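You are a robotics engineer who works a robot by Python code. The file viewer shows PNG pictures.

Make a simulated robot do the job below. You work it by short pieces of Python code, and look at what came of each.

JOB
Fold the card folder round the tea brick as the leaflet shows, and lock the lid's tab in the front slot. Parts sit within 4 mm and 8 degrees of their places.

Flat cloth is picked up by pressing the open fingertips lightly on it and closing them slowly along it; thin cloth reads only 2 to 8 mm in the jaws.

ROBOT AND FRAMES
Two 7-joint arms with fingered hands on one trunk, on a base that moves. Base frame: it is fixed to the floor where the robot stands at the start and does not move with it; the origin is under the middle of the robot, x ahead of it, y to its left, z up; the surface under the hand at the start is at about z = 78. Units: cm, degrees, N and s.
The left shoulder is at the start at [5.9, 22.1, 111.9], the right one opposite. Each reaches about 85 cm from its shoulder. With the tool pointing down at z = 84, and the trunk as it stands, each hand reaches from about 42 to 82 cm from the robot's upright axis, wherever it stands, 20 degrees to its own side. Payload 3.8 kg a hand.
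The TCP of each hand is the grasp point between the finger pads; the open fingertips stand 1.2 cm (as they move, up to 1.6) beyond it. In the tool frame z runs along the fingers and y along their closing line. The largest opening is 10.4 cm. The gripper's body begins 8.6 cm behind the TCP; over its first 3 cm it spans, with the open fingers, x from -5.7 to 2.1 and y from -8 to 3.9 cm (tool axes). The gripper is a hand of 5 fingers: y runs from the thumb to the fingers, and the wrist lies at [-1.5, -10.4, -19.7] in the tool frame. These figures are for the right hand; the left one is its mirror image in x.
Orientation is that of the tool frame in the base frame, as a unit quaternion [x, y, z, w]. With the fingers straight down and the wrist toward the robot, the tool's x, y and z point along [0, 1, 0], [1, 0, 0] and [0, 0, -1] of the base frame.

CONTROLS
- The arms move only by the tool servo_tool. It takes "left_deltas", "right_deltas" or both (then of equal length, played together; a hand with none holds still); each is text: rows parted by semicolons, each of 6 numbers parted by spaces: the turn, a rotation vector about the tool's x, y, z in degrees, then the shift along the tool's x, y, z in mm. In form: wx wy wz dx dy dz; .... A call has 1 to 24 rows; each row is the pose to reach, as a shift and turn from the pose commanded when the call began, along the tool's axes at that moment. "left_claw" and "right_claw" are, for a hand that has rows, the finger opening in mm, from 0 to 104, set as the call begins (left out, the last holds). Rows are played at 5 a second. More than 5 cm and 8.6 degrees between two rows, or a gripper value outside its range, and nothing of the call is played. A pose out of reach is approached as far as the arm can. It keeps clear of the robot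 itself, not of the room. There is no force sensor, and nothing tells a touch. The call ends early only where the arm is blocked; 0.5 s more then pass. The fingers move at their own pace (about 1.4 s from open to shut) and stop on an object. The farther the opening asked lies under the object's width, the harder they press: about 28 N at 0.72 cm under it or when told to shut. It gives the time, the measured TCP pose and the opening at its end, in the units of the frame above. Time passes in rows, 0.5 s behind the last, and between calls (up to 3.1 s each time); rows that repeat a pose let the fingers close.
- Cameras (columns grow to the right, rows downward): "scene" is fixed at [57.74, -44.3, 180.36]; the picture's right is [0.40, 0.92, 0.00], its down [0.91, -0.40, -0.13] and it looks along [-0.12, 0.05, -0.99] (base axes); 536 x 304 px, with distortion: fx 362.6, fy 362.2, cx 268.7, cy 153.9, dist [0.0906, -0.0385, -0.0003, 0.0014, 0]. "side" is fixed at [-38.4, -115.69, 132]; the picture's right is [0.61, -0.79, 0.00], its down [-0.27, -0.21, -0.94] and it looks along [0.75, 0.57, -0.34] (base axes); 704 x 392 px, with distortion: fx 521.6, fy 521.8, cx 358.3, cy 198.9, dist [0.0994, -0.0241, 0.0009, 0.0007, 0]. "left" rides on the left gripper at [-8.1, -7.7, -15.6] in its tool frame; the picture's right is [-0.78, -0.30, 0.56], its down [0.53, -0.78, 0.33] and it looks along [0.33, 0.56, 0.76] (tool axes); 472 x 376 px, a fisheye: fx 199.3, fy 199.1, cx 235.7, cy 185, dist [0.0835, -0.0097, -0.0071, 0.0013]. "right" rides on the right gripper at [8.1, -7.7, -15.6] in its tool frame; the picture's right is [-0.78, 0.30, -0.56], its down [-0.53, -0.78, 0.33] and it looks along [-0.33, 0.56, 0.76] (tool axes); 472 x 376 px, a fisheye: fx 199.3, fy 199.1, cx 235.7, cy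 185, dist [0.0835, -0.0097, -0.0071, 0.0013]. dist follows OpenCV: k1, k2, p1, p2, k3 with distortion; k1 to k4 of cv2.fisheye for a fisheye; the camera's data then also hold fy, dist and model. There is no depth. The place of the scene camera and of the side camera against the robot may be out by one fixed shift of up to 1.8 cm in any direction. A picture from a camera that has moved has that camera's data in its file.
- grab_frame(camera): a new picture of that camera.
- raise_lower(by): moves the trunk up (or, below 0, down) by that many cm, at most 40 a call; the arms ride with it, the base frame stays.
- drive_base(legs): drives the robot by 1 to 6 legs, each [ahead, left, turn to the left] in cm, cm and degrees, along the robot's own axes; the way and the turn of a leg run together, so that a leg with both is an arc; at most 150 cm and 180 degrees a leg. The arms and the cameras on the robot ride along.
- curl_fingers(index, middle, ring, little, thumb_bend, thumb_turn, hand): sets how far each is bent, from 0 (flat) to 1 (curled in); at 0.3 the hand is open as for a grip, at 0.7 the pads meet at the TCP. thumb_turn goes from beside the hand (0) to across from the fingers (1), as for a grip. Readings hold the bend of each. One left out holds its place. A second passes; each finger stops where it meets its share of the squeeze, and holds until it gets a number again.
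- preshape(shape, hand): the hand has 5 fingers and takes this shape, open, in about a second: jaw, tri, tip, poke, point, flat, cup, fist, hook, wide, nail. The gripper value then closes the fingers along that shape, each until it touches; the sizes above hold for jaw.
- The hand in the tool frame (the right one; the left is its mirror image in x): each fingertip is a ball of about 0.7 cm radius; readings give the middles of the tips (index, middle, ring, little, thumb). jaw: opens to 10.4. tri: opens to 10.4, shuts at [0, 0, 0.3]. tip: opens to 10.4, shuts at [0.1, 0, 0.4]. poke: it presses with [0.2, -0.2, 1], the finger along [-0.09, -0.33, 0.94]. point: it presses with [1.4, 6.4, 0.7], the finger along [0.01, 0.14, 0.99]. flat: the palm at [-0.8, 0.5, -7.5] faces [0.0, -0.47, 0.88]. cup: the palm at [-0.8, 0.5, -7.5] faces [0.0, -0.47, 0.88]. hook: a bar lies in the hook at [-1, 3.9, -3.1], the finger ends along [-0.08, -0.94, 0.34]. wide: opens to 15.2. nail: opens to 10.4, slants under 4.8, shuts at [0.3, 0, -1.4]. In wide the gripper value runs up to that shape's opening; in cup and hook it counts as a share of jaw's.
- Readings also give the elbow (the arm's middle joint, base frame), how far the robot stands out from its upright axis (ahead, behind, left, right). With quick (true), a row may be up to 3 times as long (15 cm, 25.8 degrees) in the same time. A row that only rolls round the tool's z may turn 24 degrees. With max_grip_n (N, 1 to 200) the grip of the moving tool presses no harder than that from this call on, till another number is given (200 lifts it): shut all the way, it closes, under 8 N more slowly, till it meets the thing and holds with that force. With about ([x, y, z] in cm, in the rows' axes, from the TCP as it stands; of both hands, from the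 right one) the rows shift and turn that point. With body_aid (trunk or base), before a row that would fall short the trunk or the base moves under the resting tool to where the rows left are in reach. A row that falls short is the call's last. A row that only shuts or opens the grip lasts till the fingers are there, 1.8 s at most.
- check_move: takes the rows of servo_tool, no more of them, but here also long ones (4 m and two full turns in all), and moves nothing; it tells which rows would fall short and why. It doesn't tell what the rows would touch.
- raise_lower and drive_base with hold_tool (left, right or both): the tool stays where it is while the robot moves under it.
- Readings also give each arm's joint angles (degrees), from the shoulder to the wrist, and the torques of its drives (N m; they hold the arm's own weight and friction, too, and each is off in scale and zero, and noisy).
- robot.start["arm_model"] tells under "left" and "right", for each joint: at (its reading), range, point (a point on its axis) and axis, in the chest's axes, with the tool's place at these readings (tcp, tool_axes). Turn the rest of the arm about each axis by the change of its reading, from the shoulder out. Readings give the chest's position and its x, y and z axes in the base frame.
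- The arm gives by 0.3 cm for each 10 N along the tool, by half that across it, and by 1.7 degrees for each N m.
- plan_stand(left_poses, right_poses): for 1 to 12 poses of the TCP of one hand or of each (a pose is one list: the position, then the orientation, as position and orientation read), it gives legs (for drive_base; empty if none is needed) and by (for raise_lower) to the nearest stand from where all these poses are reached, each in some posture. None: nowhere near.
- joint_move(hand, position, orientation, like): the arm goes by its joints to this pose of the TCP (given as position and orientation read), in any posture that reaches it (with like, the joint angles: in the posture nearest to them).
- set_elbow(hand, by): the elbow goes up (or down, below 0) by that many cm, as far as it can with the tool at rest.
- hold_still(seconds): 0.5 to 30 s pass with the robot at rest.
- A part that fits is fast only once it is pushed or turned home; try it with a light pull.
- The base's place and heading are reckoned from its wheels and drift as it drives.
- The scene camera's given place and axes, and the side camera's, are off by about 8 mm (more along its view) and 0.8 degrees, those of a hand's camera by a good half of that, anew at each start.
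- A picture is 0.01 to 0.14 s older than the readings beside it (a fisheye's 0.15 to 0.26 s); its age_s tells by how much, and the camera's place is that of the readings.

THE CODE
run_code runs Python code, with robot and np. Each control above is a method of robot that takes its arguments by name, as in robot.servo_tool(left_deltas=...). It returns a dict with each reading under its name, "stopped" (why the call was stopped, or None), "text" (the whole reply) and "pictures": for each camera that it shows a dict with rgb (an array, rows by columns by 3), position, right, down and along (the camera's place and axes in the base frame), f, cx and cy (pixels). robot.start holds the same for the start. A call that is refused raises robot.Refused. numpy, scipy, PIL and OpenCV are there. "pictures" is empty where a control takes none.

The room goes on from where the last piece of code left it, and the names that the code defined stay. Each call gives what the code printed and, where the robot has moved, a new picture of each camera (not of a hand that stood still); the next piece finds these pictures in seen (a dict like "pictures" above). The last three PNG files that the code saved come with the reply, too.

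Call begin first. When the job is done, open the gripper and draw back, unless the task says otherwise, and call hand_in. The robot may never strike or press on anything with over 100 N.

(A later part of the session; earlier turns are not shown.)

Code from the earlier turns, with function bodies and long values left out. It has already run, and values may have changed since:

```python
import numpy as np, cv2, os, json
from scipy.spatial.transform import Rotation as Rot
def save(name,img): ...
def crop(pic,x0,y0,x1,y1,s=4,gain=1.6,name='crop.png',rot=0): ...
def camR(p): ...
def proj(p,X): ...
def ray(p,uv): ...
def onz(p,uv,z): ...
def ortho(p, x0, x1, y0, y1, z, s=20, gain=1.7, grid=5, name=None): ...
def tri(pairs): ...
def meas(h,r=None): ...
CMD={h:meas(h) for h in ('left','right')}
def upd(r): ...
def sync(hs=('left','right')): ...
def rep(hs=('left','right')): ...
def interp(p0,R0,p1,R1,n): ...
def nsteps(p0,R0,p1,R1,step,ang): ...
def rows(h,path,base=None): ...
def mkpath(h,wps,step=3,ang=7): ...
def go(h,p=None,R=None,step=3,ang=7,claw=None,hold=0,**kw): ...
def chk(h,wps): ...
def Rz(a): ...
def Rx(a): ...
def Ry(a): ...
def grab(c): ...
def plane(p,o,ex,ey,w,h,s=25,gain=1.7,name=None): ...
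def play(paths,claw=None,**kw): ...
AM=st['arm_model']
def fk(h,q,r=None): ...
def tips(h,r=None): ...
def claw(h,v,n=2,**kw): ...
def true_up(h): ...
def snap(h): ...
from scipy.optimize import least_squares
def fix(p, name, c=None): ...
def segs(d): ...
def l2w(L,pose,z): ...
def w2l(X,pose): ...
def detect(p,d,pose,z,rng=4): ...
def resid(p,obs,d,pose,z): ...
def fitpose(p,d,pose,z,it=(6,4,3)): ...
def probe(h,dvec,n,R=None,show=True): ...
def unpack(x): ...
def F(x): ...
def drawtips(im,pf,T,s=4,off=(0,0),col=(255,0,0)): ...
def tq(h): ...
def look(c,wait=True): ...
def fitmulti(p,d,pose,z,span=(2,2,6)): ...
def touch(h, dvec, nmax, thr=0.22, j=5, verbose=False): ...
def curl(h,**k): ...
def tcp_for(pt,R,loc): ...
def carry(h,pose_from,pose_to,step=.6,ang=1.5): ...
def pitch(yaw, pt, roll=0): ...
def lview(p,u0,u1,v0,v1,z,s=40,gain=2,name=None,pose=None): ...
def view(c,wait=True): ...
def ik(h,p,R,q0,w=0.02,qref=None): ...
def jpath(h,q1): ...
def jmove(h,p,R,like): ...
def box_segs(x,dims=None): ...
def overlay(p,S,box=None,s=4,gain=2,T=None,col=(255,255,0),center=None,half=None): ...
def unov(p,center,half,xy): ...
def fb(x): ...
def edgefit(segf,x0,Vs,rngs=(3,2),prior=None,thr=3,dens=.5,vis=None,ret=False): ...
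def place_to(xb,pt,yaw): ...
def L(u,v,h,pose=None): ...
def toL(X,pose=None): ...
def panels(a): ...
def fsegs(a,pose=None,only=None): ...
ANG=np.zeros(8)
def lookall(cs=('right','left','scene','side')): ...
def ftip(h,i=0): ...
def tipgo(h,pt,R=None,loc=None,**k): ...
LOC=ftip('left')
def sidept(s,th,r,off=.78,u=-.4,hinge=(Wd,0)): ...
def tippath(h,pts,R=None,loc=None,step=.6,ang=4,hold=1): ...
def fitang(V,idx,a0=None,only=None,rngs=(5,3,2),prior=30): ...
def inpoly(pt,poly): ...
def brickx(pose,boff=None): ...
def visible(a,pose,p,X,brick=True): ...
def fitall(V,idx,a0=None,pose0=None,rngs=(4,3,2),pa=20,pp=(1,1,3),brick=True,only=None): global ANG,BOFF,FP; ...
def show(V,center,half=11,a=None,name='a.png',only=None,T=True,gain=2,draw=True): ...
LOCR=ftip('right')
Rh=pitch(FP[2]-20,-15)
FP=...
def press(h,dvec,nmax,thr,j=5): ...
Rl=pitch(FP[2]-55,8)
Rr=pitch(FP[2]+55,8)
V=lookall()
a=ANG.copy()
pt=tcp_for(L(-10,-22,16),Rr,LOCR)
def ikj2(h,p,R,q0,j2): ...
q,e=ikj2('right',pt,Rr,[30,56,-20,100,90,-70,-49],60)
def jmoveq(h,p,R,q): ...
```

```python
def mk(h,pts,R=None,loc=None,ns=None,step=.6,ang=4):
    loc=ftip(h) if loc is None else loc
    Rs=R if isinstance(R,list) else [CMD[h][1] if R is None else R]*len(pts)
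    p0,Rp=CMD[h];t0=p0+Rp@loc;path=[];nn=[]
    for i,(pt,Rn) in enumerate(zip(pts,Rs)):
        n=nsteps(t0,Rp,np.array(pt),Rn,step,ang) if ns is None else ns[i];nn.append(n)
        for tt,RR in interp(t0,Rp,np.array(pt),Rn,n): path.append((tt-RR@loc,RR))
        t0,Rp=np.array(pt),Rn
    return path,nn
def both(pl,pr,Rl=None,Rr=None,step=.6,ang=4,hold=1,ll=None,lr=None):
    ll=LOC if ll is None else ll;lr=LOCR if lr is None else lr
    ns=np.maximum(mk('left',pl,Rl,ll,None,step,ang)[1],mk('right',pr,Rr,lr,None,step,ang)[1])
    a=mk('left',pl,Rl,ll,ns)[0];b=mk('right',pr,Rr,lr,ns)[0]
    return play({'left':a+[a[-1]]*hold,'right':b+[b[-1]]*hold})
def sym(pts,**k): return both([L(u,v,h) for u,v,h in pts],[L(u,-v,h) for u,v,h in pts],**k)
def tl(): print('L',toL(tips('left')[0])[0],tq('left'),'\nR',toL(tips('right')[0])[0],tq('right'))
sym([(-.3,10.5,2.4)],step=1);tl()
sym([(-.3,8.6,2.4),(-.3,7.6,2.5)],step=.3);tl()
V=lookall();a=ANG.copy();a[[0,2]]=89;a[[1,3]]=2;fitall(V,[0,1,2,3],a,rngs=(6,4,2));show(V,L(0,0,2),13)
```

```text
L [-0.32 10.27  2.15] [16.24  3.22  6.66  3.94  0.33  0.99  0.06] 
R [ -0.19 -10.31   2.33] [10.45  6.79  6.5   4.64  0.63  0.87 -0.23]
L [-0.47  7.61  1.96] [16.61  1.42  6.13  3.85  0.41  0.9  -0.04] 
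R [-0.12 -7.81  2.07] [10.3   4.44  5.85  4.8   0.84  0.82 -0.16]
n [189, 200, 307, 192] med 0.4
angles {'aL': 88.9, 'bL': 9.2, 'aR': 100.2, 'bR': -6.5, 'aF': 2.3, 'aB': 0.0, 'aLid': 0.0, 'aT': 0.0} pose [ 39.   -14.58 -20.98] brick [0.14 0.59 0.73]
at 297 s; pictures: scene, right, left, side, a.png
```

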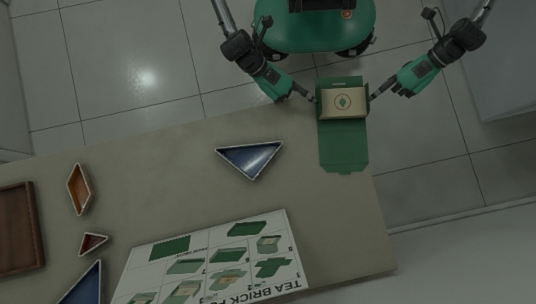

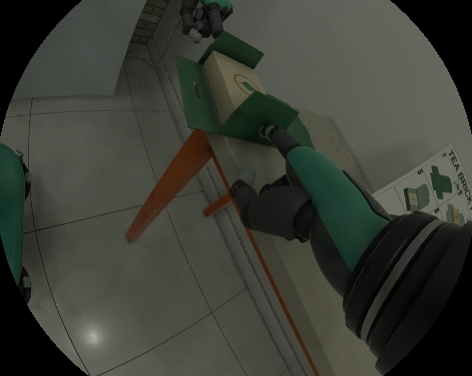

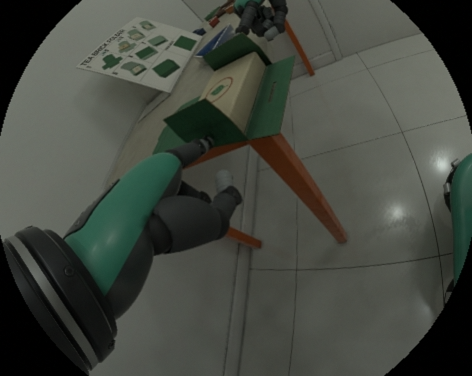

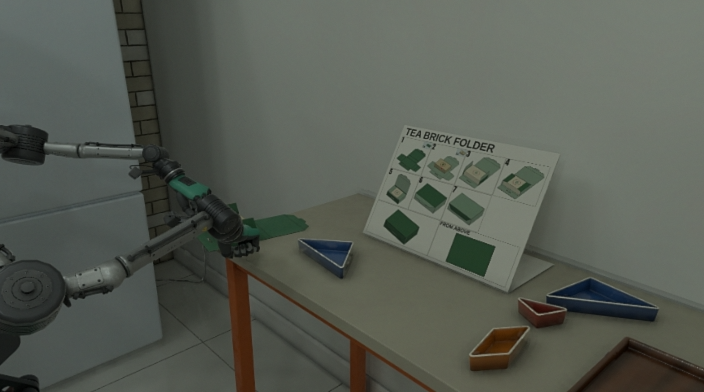

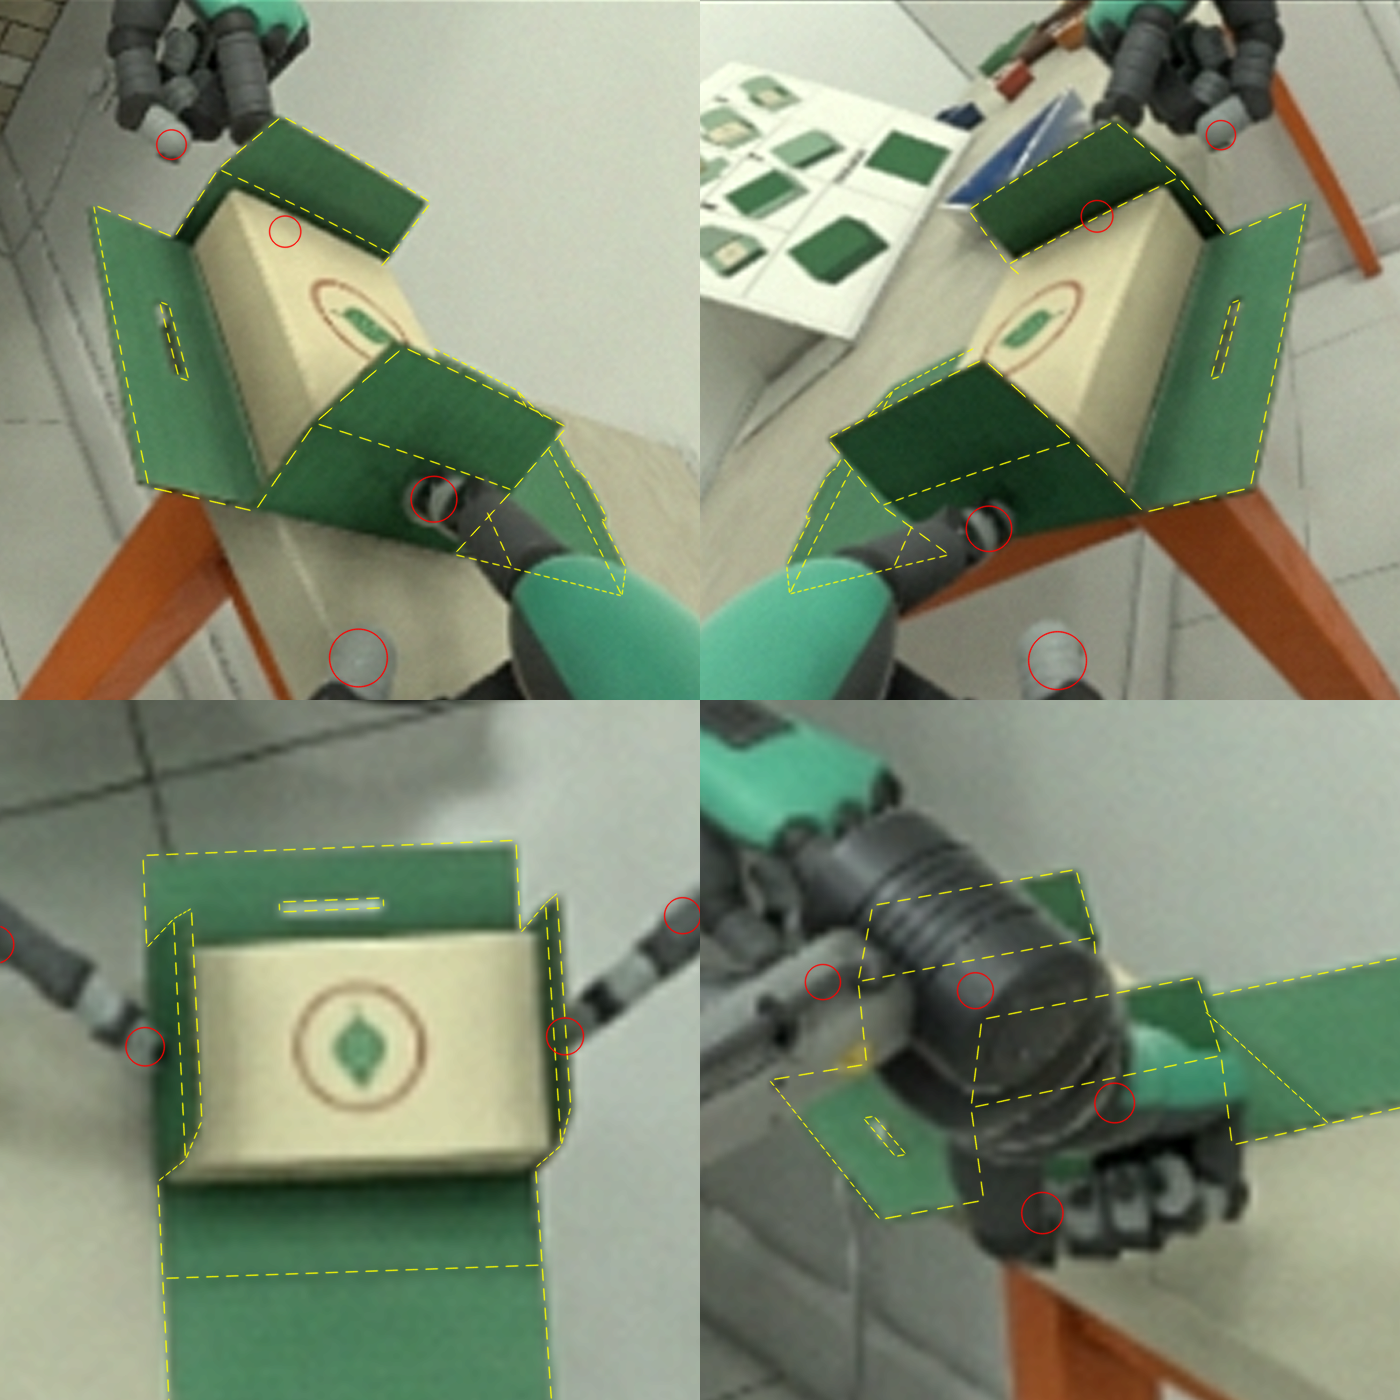

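```python
sym([(-.3,7.25,2.6)],step=.15,hold=10);tl()
V=lookall();a=ANG.copy();a[[0,2]]=96;a[[1,3]]=1;BOFF=np.array([.08,.05,.3]);fitall(V,[0,1,2,3],a,rngs=(5,3,2),brick=False);show(V,L(0,0,2),13)
sym([(-.3,8.6,2.3),(-.3,10.2,2.6),(-.3,11.2,4.6)],step=.5);tl()
V=lookall();a=ANG.copy();a[[0,2]]=71;a[[1,3]]=1;fitall(V,[0,1,2,3],a,rngs=(6,4,2));show(V,L(0,0,2),13,name='b.png')
```

```text
L [0.09 7.83 1.95] [14.64  0.05  4.61  5.95  0.85  0.63 -0.07] 
R [-0.53 -7.45  2.41] [ 9.7   3.51  4.37  5.45  1.31  0.55 -0.35]
n [139, 132, 262, 189] med 0.45
angles {'aL': 100.3, 'bL': -7.1, 'aR': 101.5, 'bR': -18.2, 'aF': 2.3, 'aB': 0.0, 'aLid': 0.0, 'aT': 0.0} pose [ 39.78 -14.78 -15.91] brick [0.08 0.05 0.3 ]
L [-0.34 10.88  4.35] [16.36  3.05  6.58  3.21  0.46  0.92  0.12] 
R [ -0.05 -11.2    4.53] [11.54  6.02  6.18  4.4   0.68  0.73 -0.16]
n [274, 250, 307, 194] med 0.31
angles {'aL': 70.1, 'bL': 1.8, 'aR': 67.4, 'bR': 10.1, 'aF': 2.3, 'aB': 0.0, 'aLid': 0.0, 'aT': 0.0} pose [ 39.84 -15.05 -19.43] brick [ 0.08 -0.    0.4 ]
at 306 s; pictures: scene, right, left, side, a.png, b.png
```

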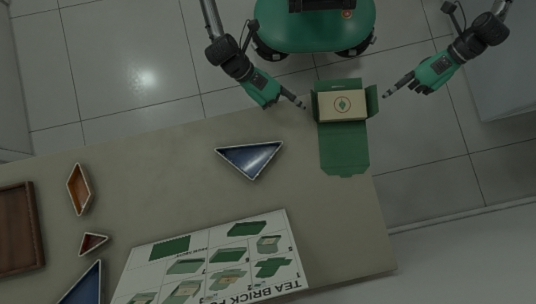

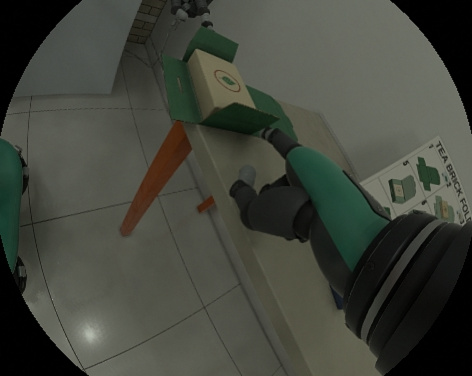

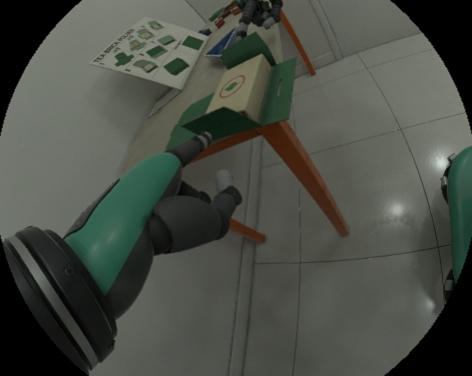

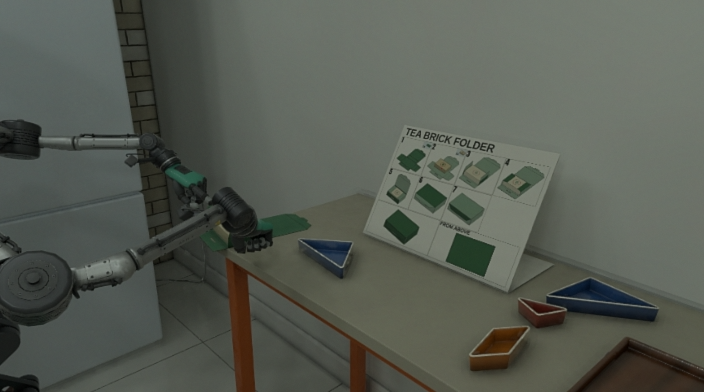

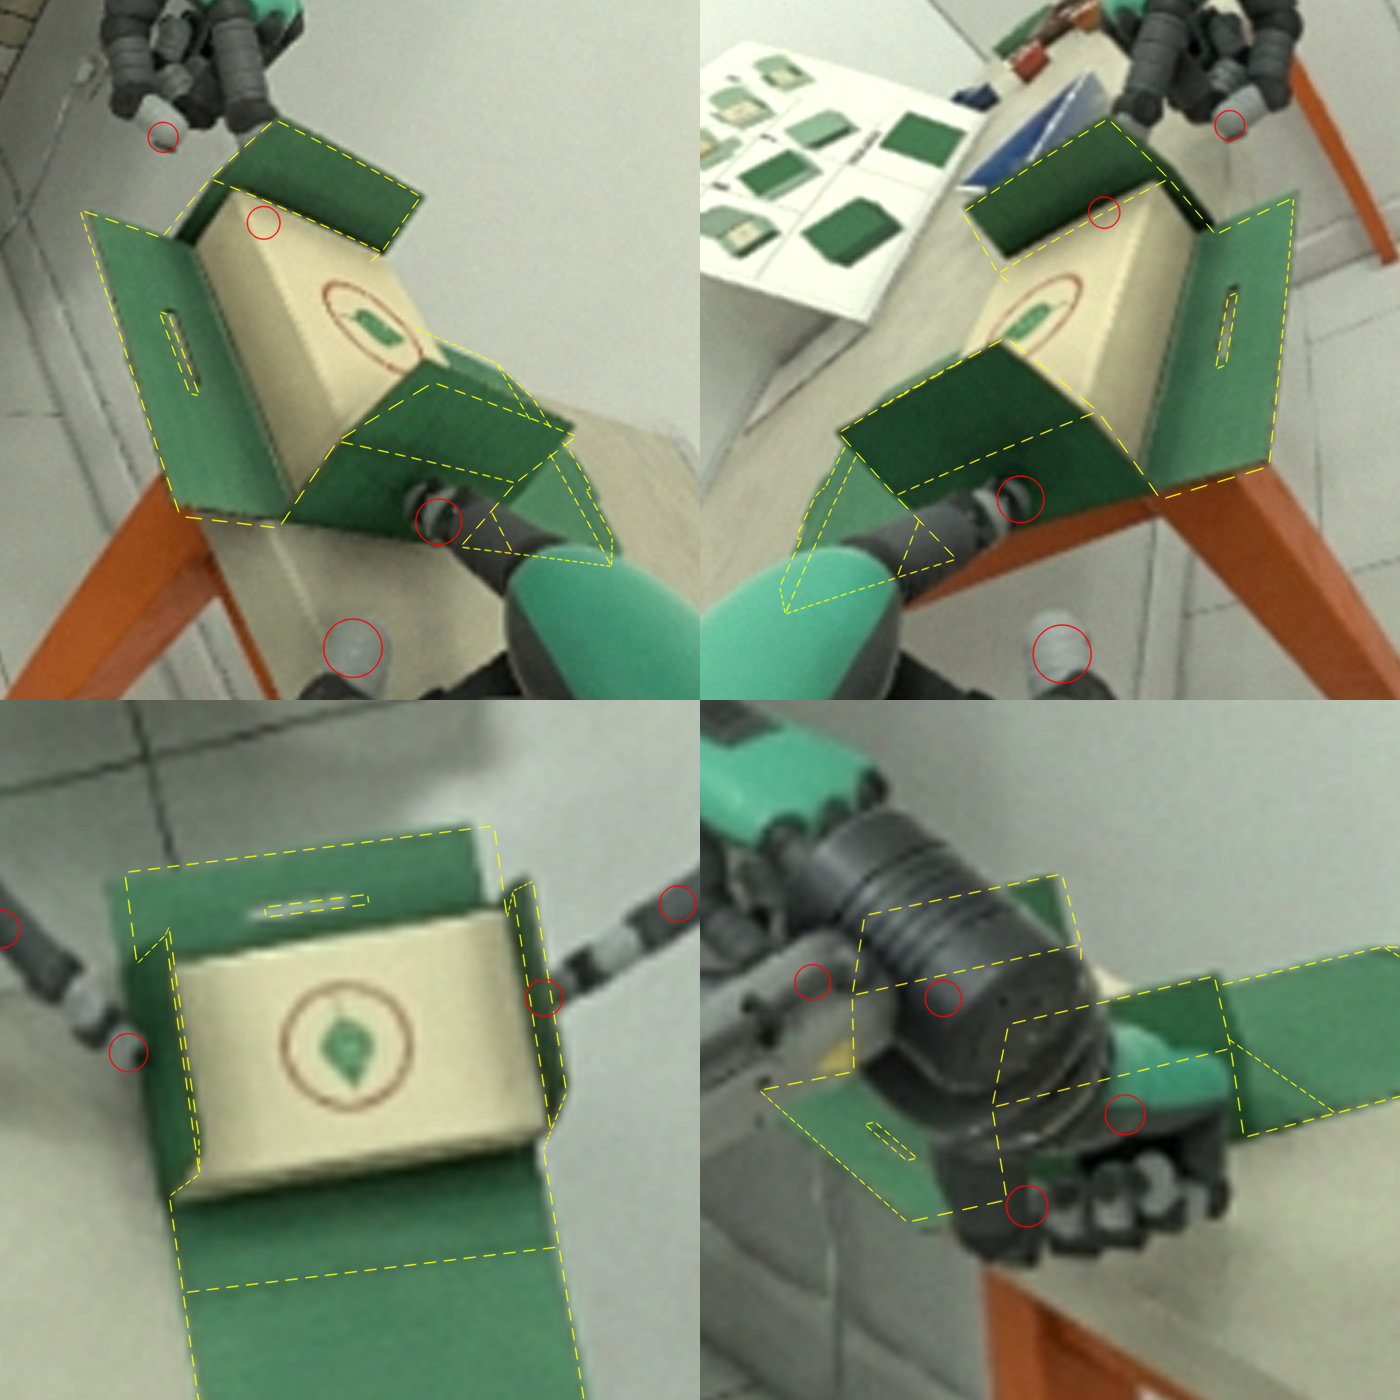

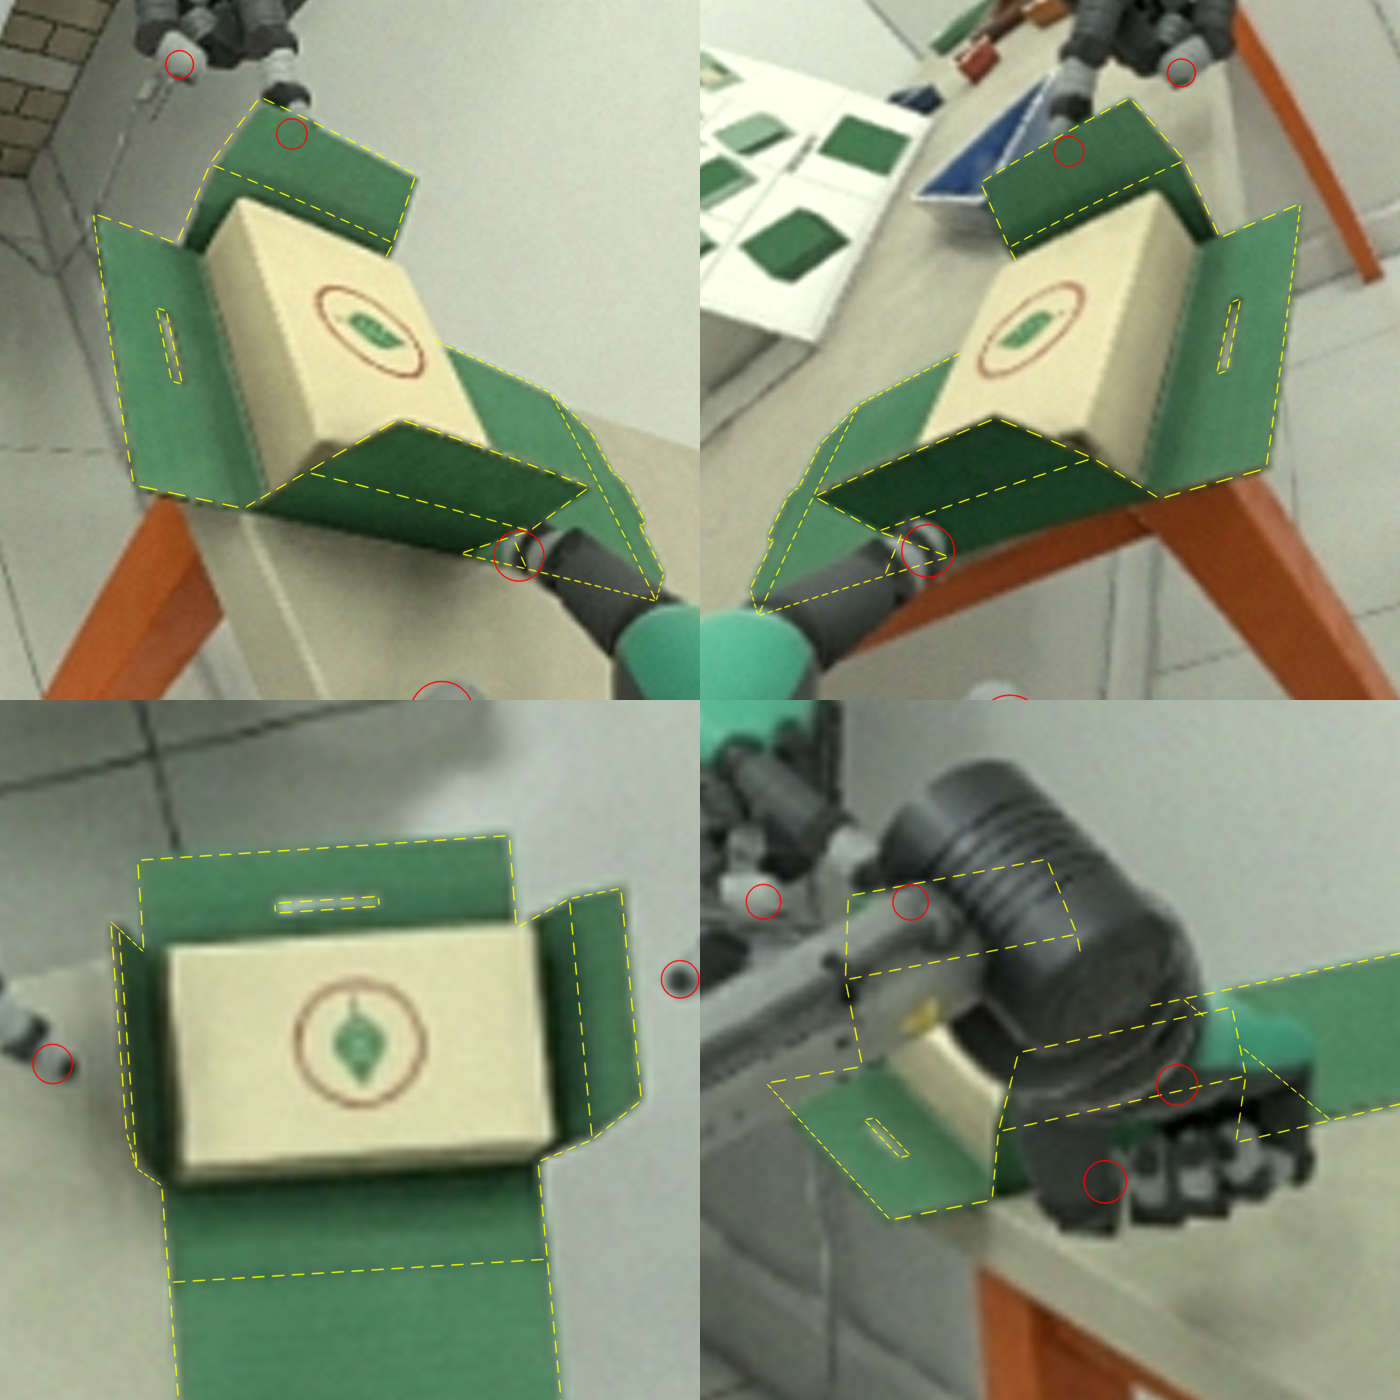

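```python
def arc(th,r=1.9,off=.8,c=(6.6,3.25),u=-.3):
    t=np.radians(th);return (u,c[0]+r*np.cos(t)+off*np.sin(t),c[1]+r*np.sin(t)-off*np.cos(t))
sym([(-.3,9.5,4.8),(-.3,8.2,5.1),arc(95),arc(110),arc(125),arc(135)],step=.35);tl()
V=lookall();a=ANG.copy();a[[0,2]]=94;a[[1,3]]=38;fitall(V,[0,1,2,3],a,rngs=(7,5,3,2),brick=False);show(V,L(0,0,2),13)
```

```text
L [-0.14  5.28  5.5 ] [16.58  0.46  5.34  3.67  0.26  0.77 -0.01] 
R [-0.1  -5.72  5.58] [10.19  4.73  5.58  4.25  0.53  0.48 -0.3 ]
n [147, 129, 270, 178] med 0.49
angles {'aL': 92.6, 'bL': 36.9, 'aR': 91.4, 'bR': 45.7, 'aF': 2.3, 'aB': 0.0, 'aLid': 0.0, 'aT': 0.0} pose [ 39.67 -15.18 -18.82] brick [ 0.08 -0.    0.4 ]
at 311 s; pictures: scene, right, left, side, a.png
```

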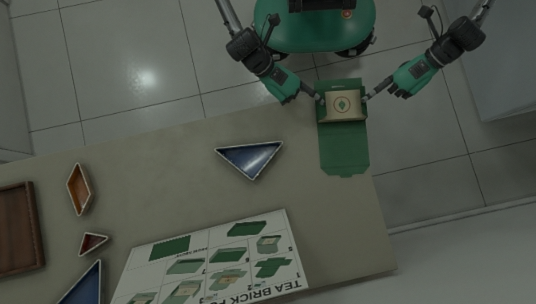

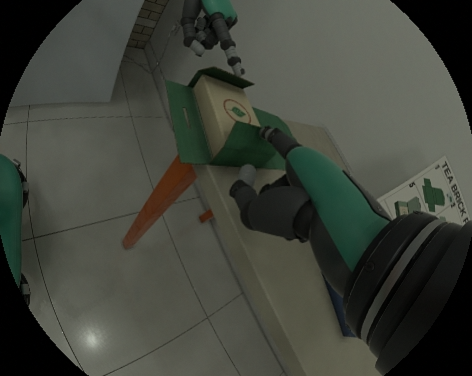

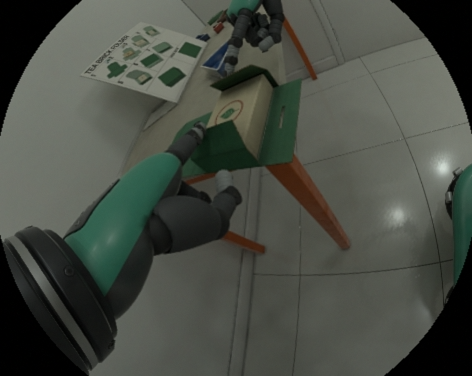

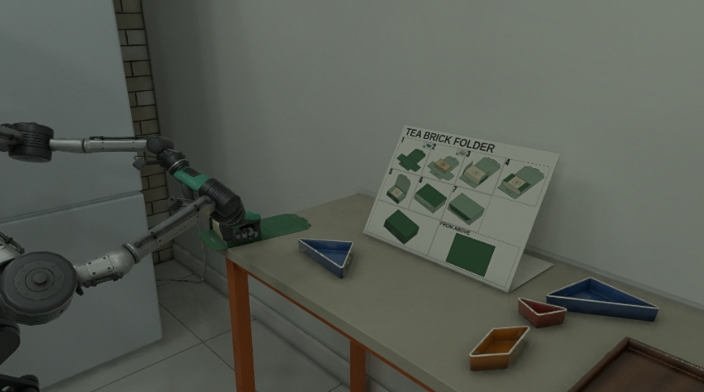

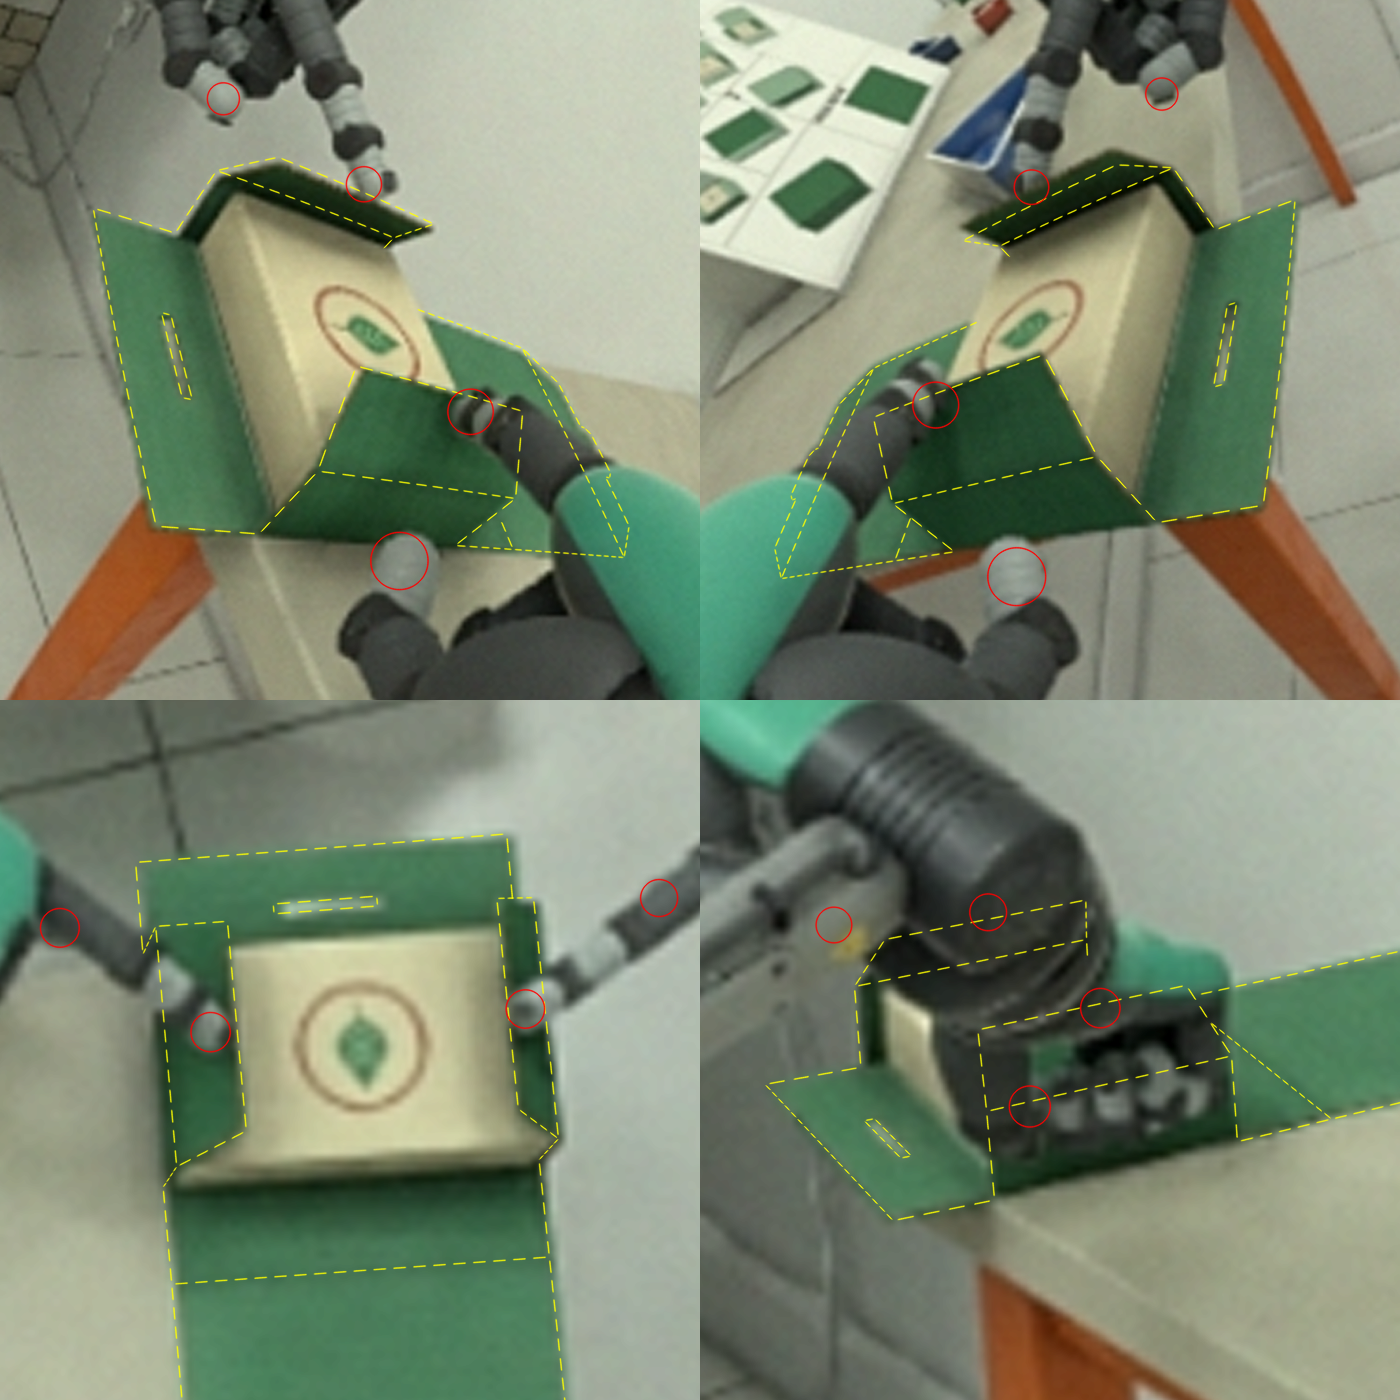

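```python
sym([(-.3,5.4,4.7),(-.3,5.0,4.1),(-.3,4.85,3.5)],step=.3,hold=3);tl()
V=lookall();a=ANG.copy();a[[0,2]]=92;a[[1,3]]=88;fitall(V,[0,1,2,3],a,rngs=(7,5,3,2),brick=False);show(V,L(0,0,2),13)
```

```text
L [-0.18  5.11  3.42] [13.79  1.37  4.02  3.02  0.07  0.46  0.02] 
R [-0.25 -4.27  4.33] [10.35  4.43  4.71  4.43  0.29  0.15 -0.26]
n [165, 138, 251, 183] med 0.3
angles {'aL': 95.0, 'bL': 81.1, 'aR': 99.6, 'bR': 65.3, 'aF': 2.3, 'aB': 0.0, 'aLid': 0.0, 'aT': 0.0} pose [ 40.05 -14.85 -18.89] brick [ 0.08 -0.    0.4 ]
at 314 s; pictures: scene, right, left, side, a.png
```

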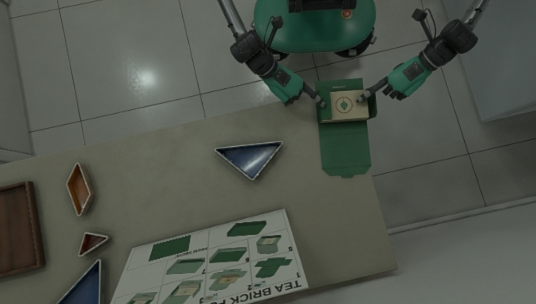

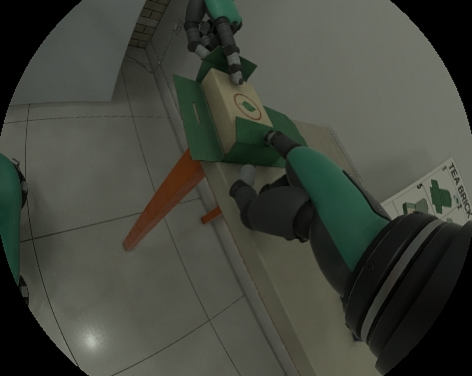

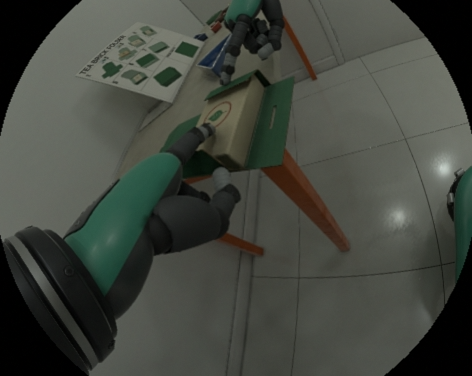

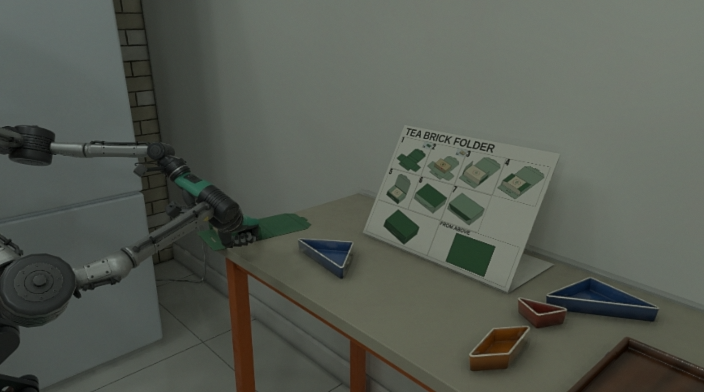

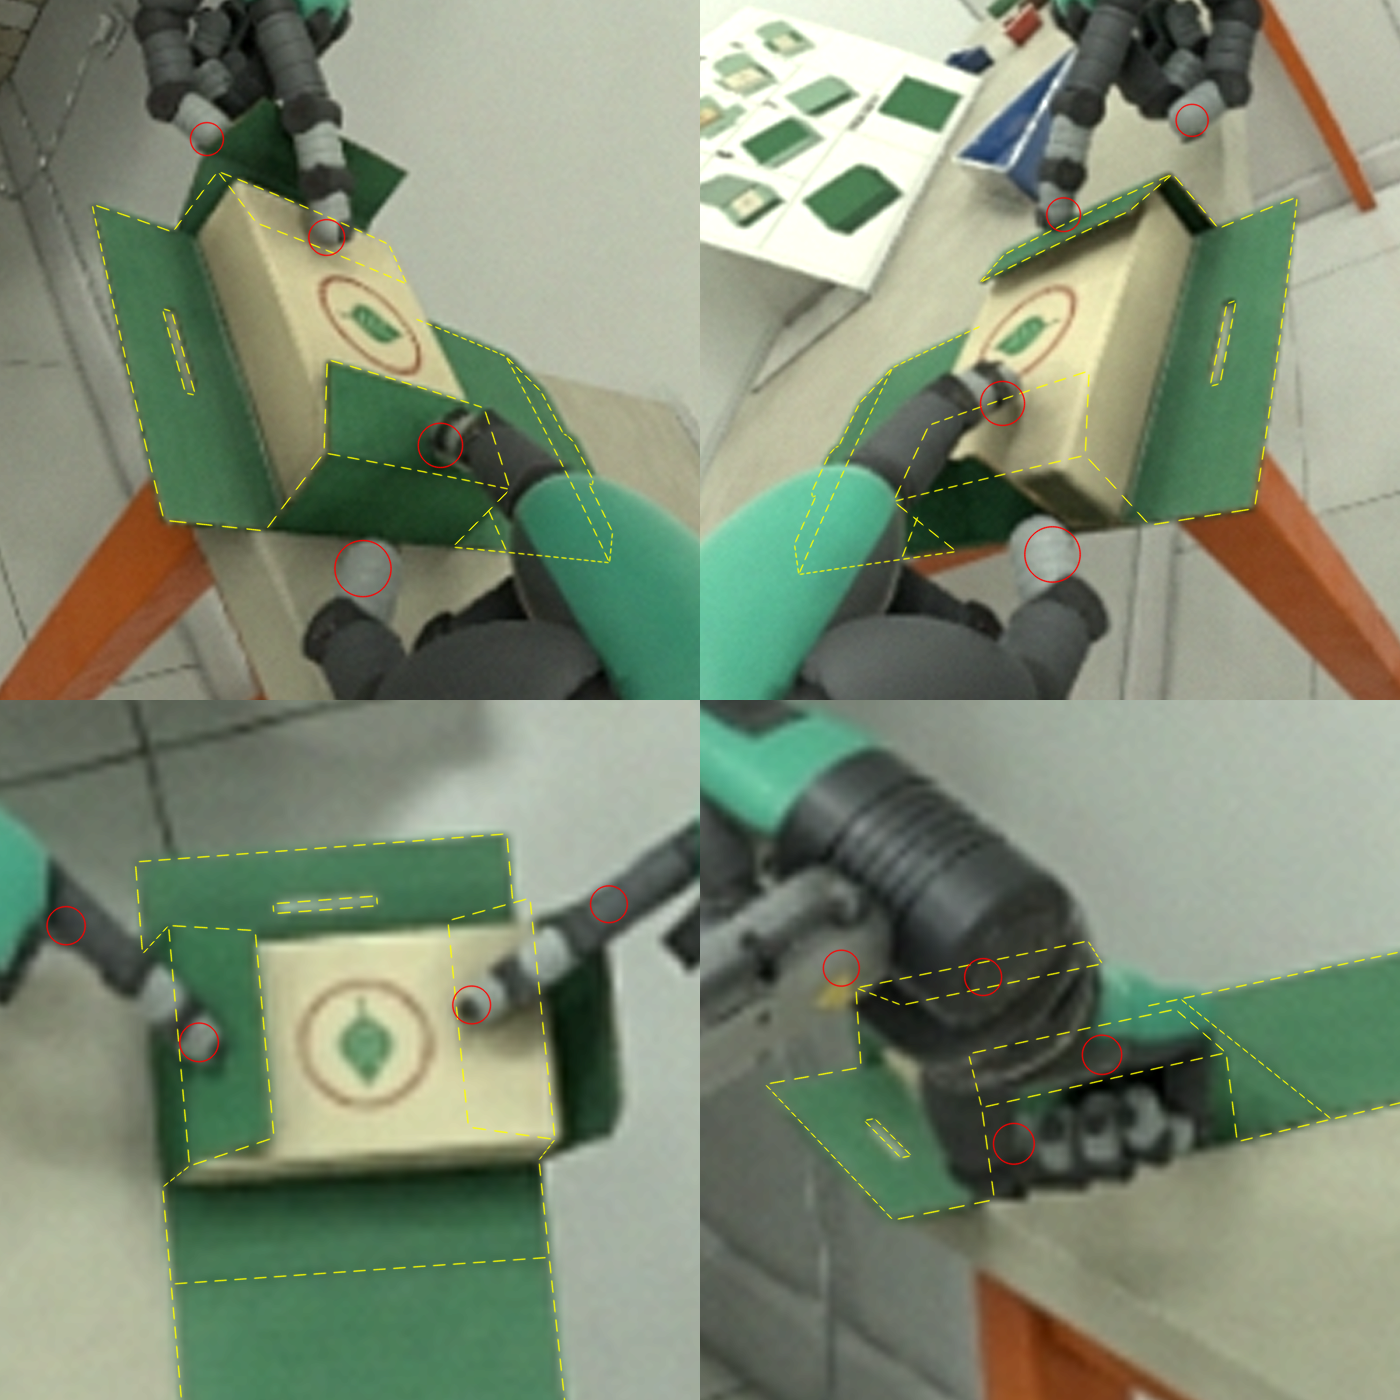

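```python
tippath('right',[L(-.3,-5.0,2.7)],loc=LOCR,step=.3)
tippath('left',[L(-.3,4.5,5),L(-.3,4.5,8.5),L(-1,9,8.5),L(-1,11,7),L(-.3,10.5,4.4)],loc=LOC,step=1);tl()
V=lookall();a=ANG.copy();a[[0,1,2,3]]=[70,25,96,85];fitall(V,[0,1,2,3],a,rngs=(8,6,4,2),brick=False);show(V,L(0,0,2),13)
```

```text
L [-0.39 10.14  4.27] [16.39  3.35  6.65  3.68  0.37  1.07  0.06] 
R [ 0.11 -4.79  3.78] [ 8.17  6.88  4.03  2.28 -0.87 -0.38 -0.28]
n [167, 178, 254, 190] med 0.35
angles {'aL': 65.1, 'bL': 31.4, 'aR': 92.2, 'bR': 89.8, 'aF': 2.3, 'aB': 0.0, 'aLid': 0.0, 'aT': 0.0} pose [ 40.23 -15.26 -17.04] brick [ 0.08 -0.    0.4 ]
at 322 s; pictures: scene, right, left, side, a.png
```

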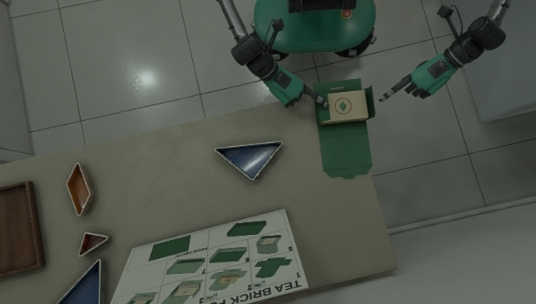

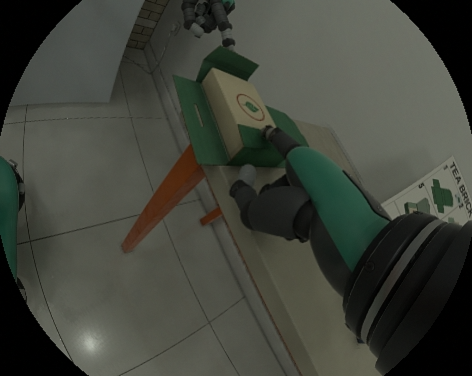

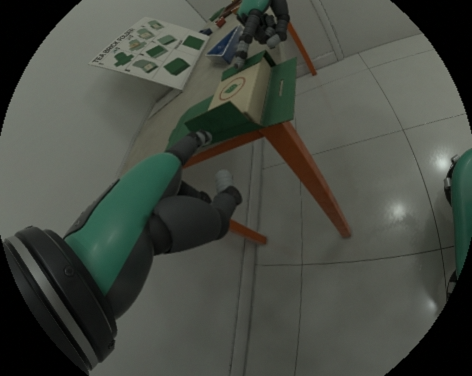

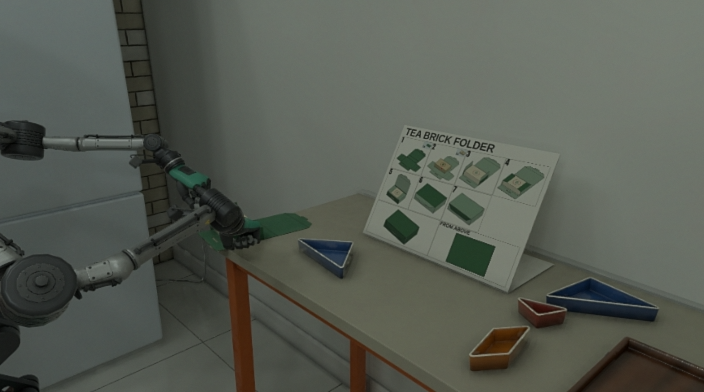

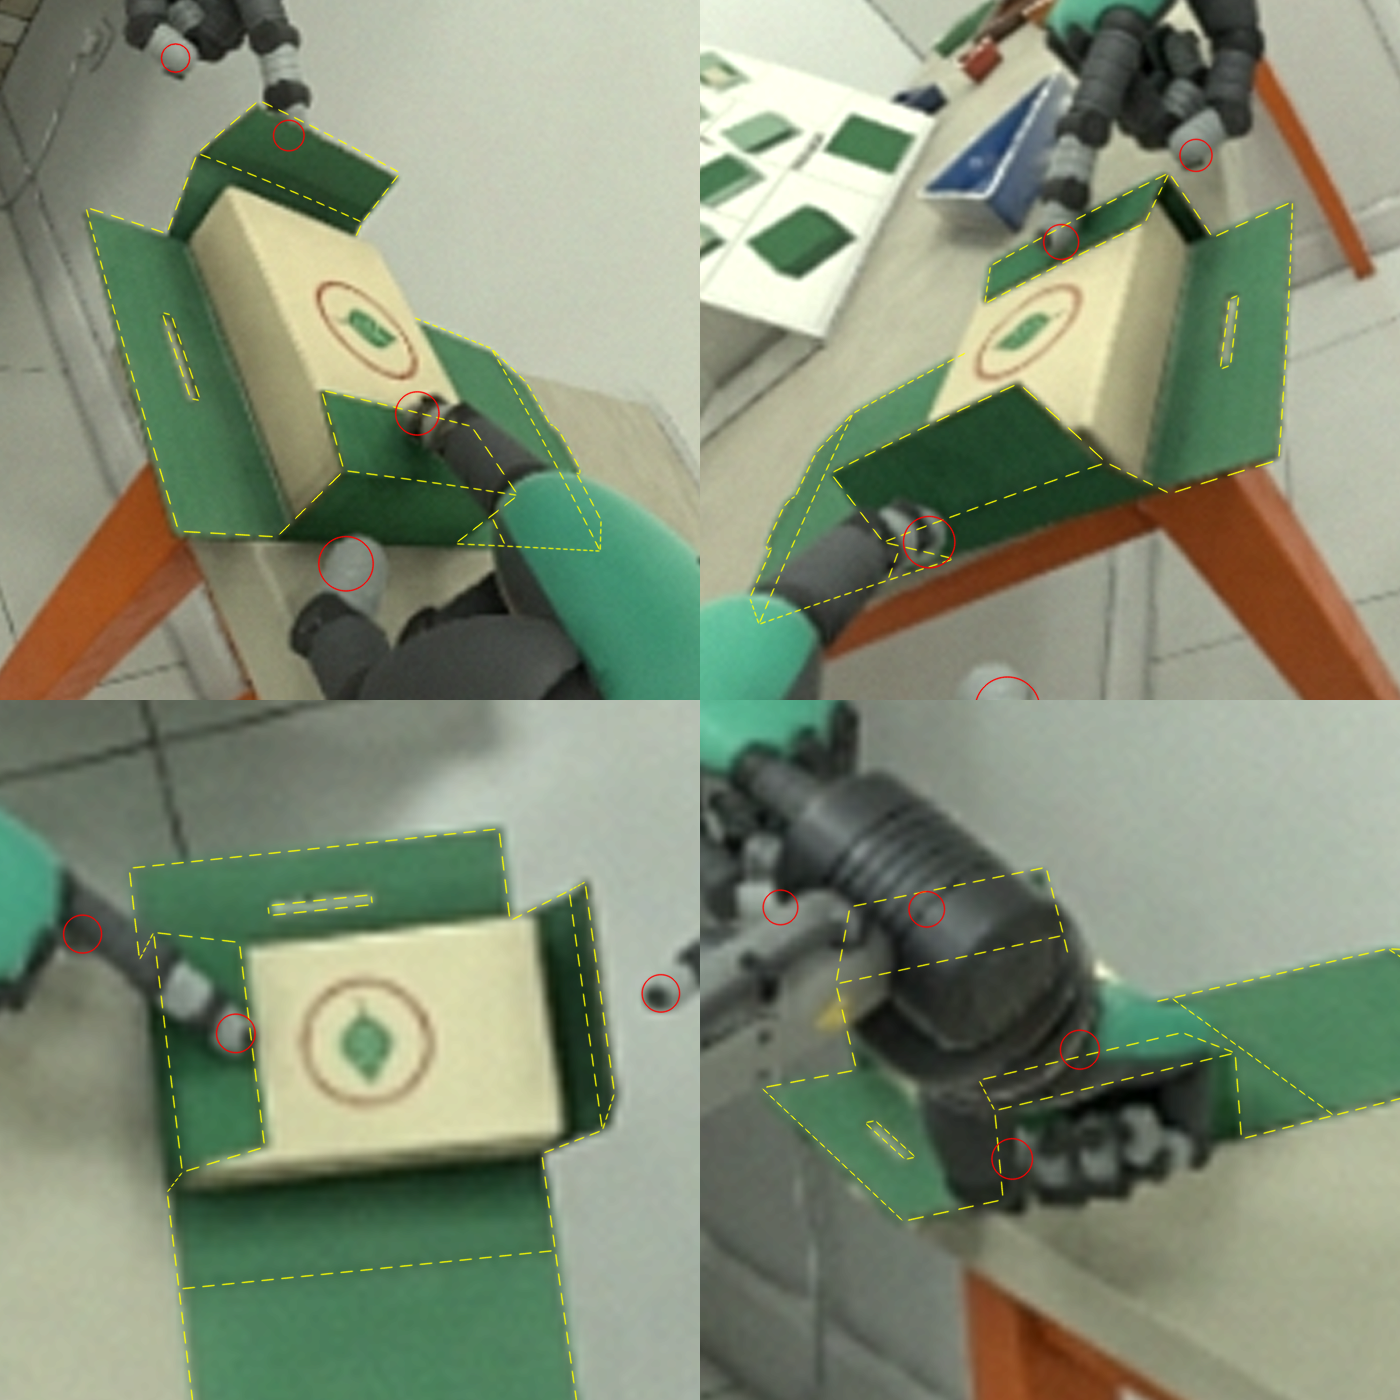

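```python
tippath('left',[L(-.3,8.4,4.4),L(-.3,7.3,4.6),L(-.3,6.5,4.6),L(-.3,6.0,4.3)],loc=LOC,step=.35);tl()
V=lookall();a=ANG.copy();a[[0,1]]=[95,50];fitall(V,[0,1,2,3],a,rngs=(8,6,4,2),brick=False);show(V,L(0,2,2),10)
```

```text
L [-0.53  5.52  4.28] [15.55  1.91  5.32  3.92  0.31  0.78 -0.01] 
R [-0.92 -3.76  3.65] [11.25  3.89  5.13  4.52  0.41  0.49 -0.19]
n [136, 174, 266, 192] med 0.32
angles {'aL': 91.7, 'bL': 64.6, 'aR': 96.5, 'bR': 83.2, 'aF': 2.3, 'aB': 0.0, 'aLid': 0.0, 'aT': 0.0} pose [ 40.21 -15.41 -16.31] brick [ 0.08 -0.    0.4 ]
at 326 s; pictures: scene, right, left, side, a.png
```

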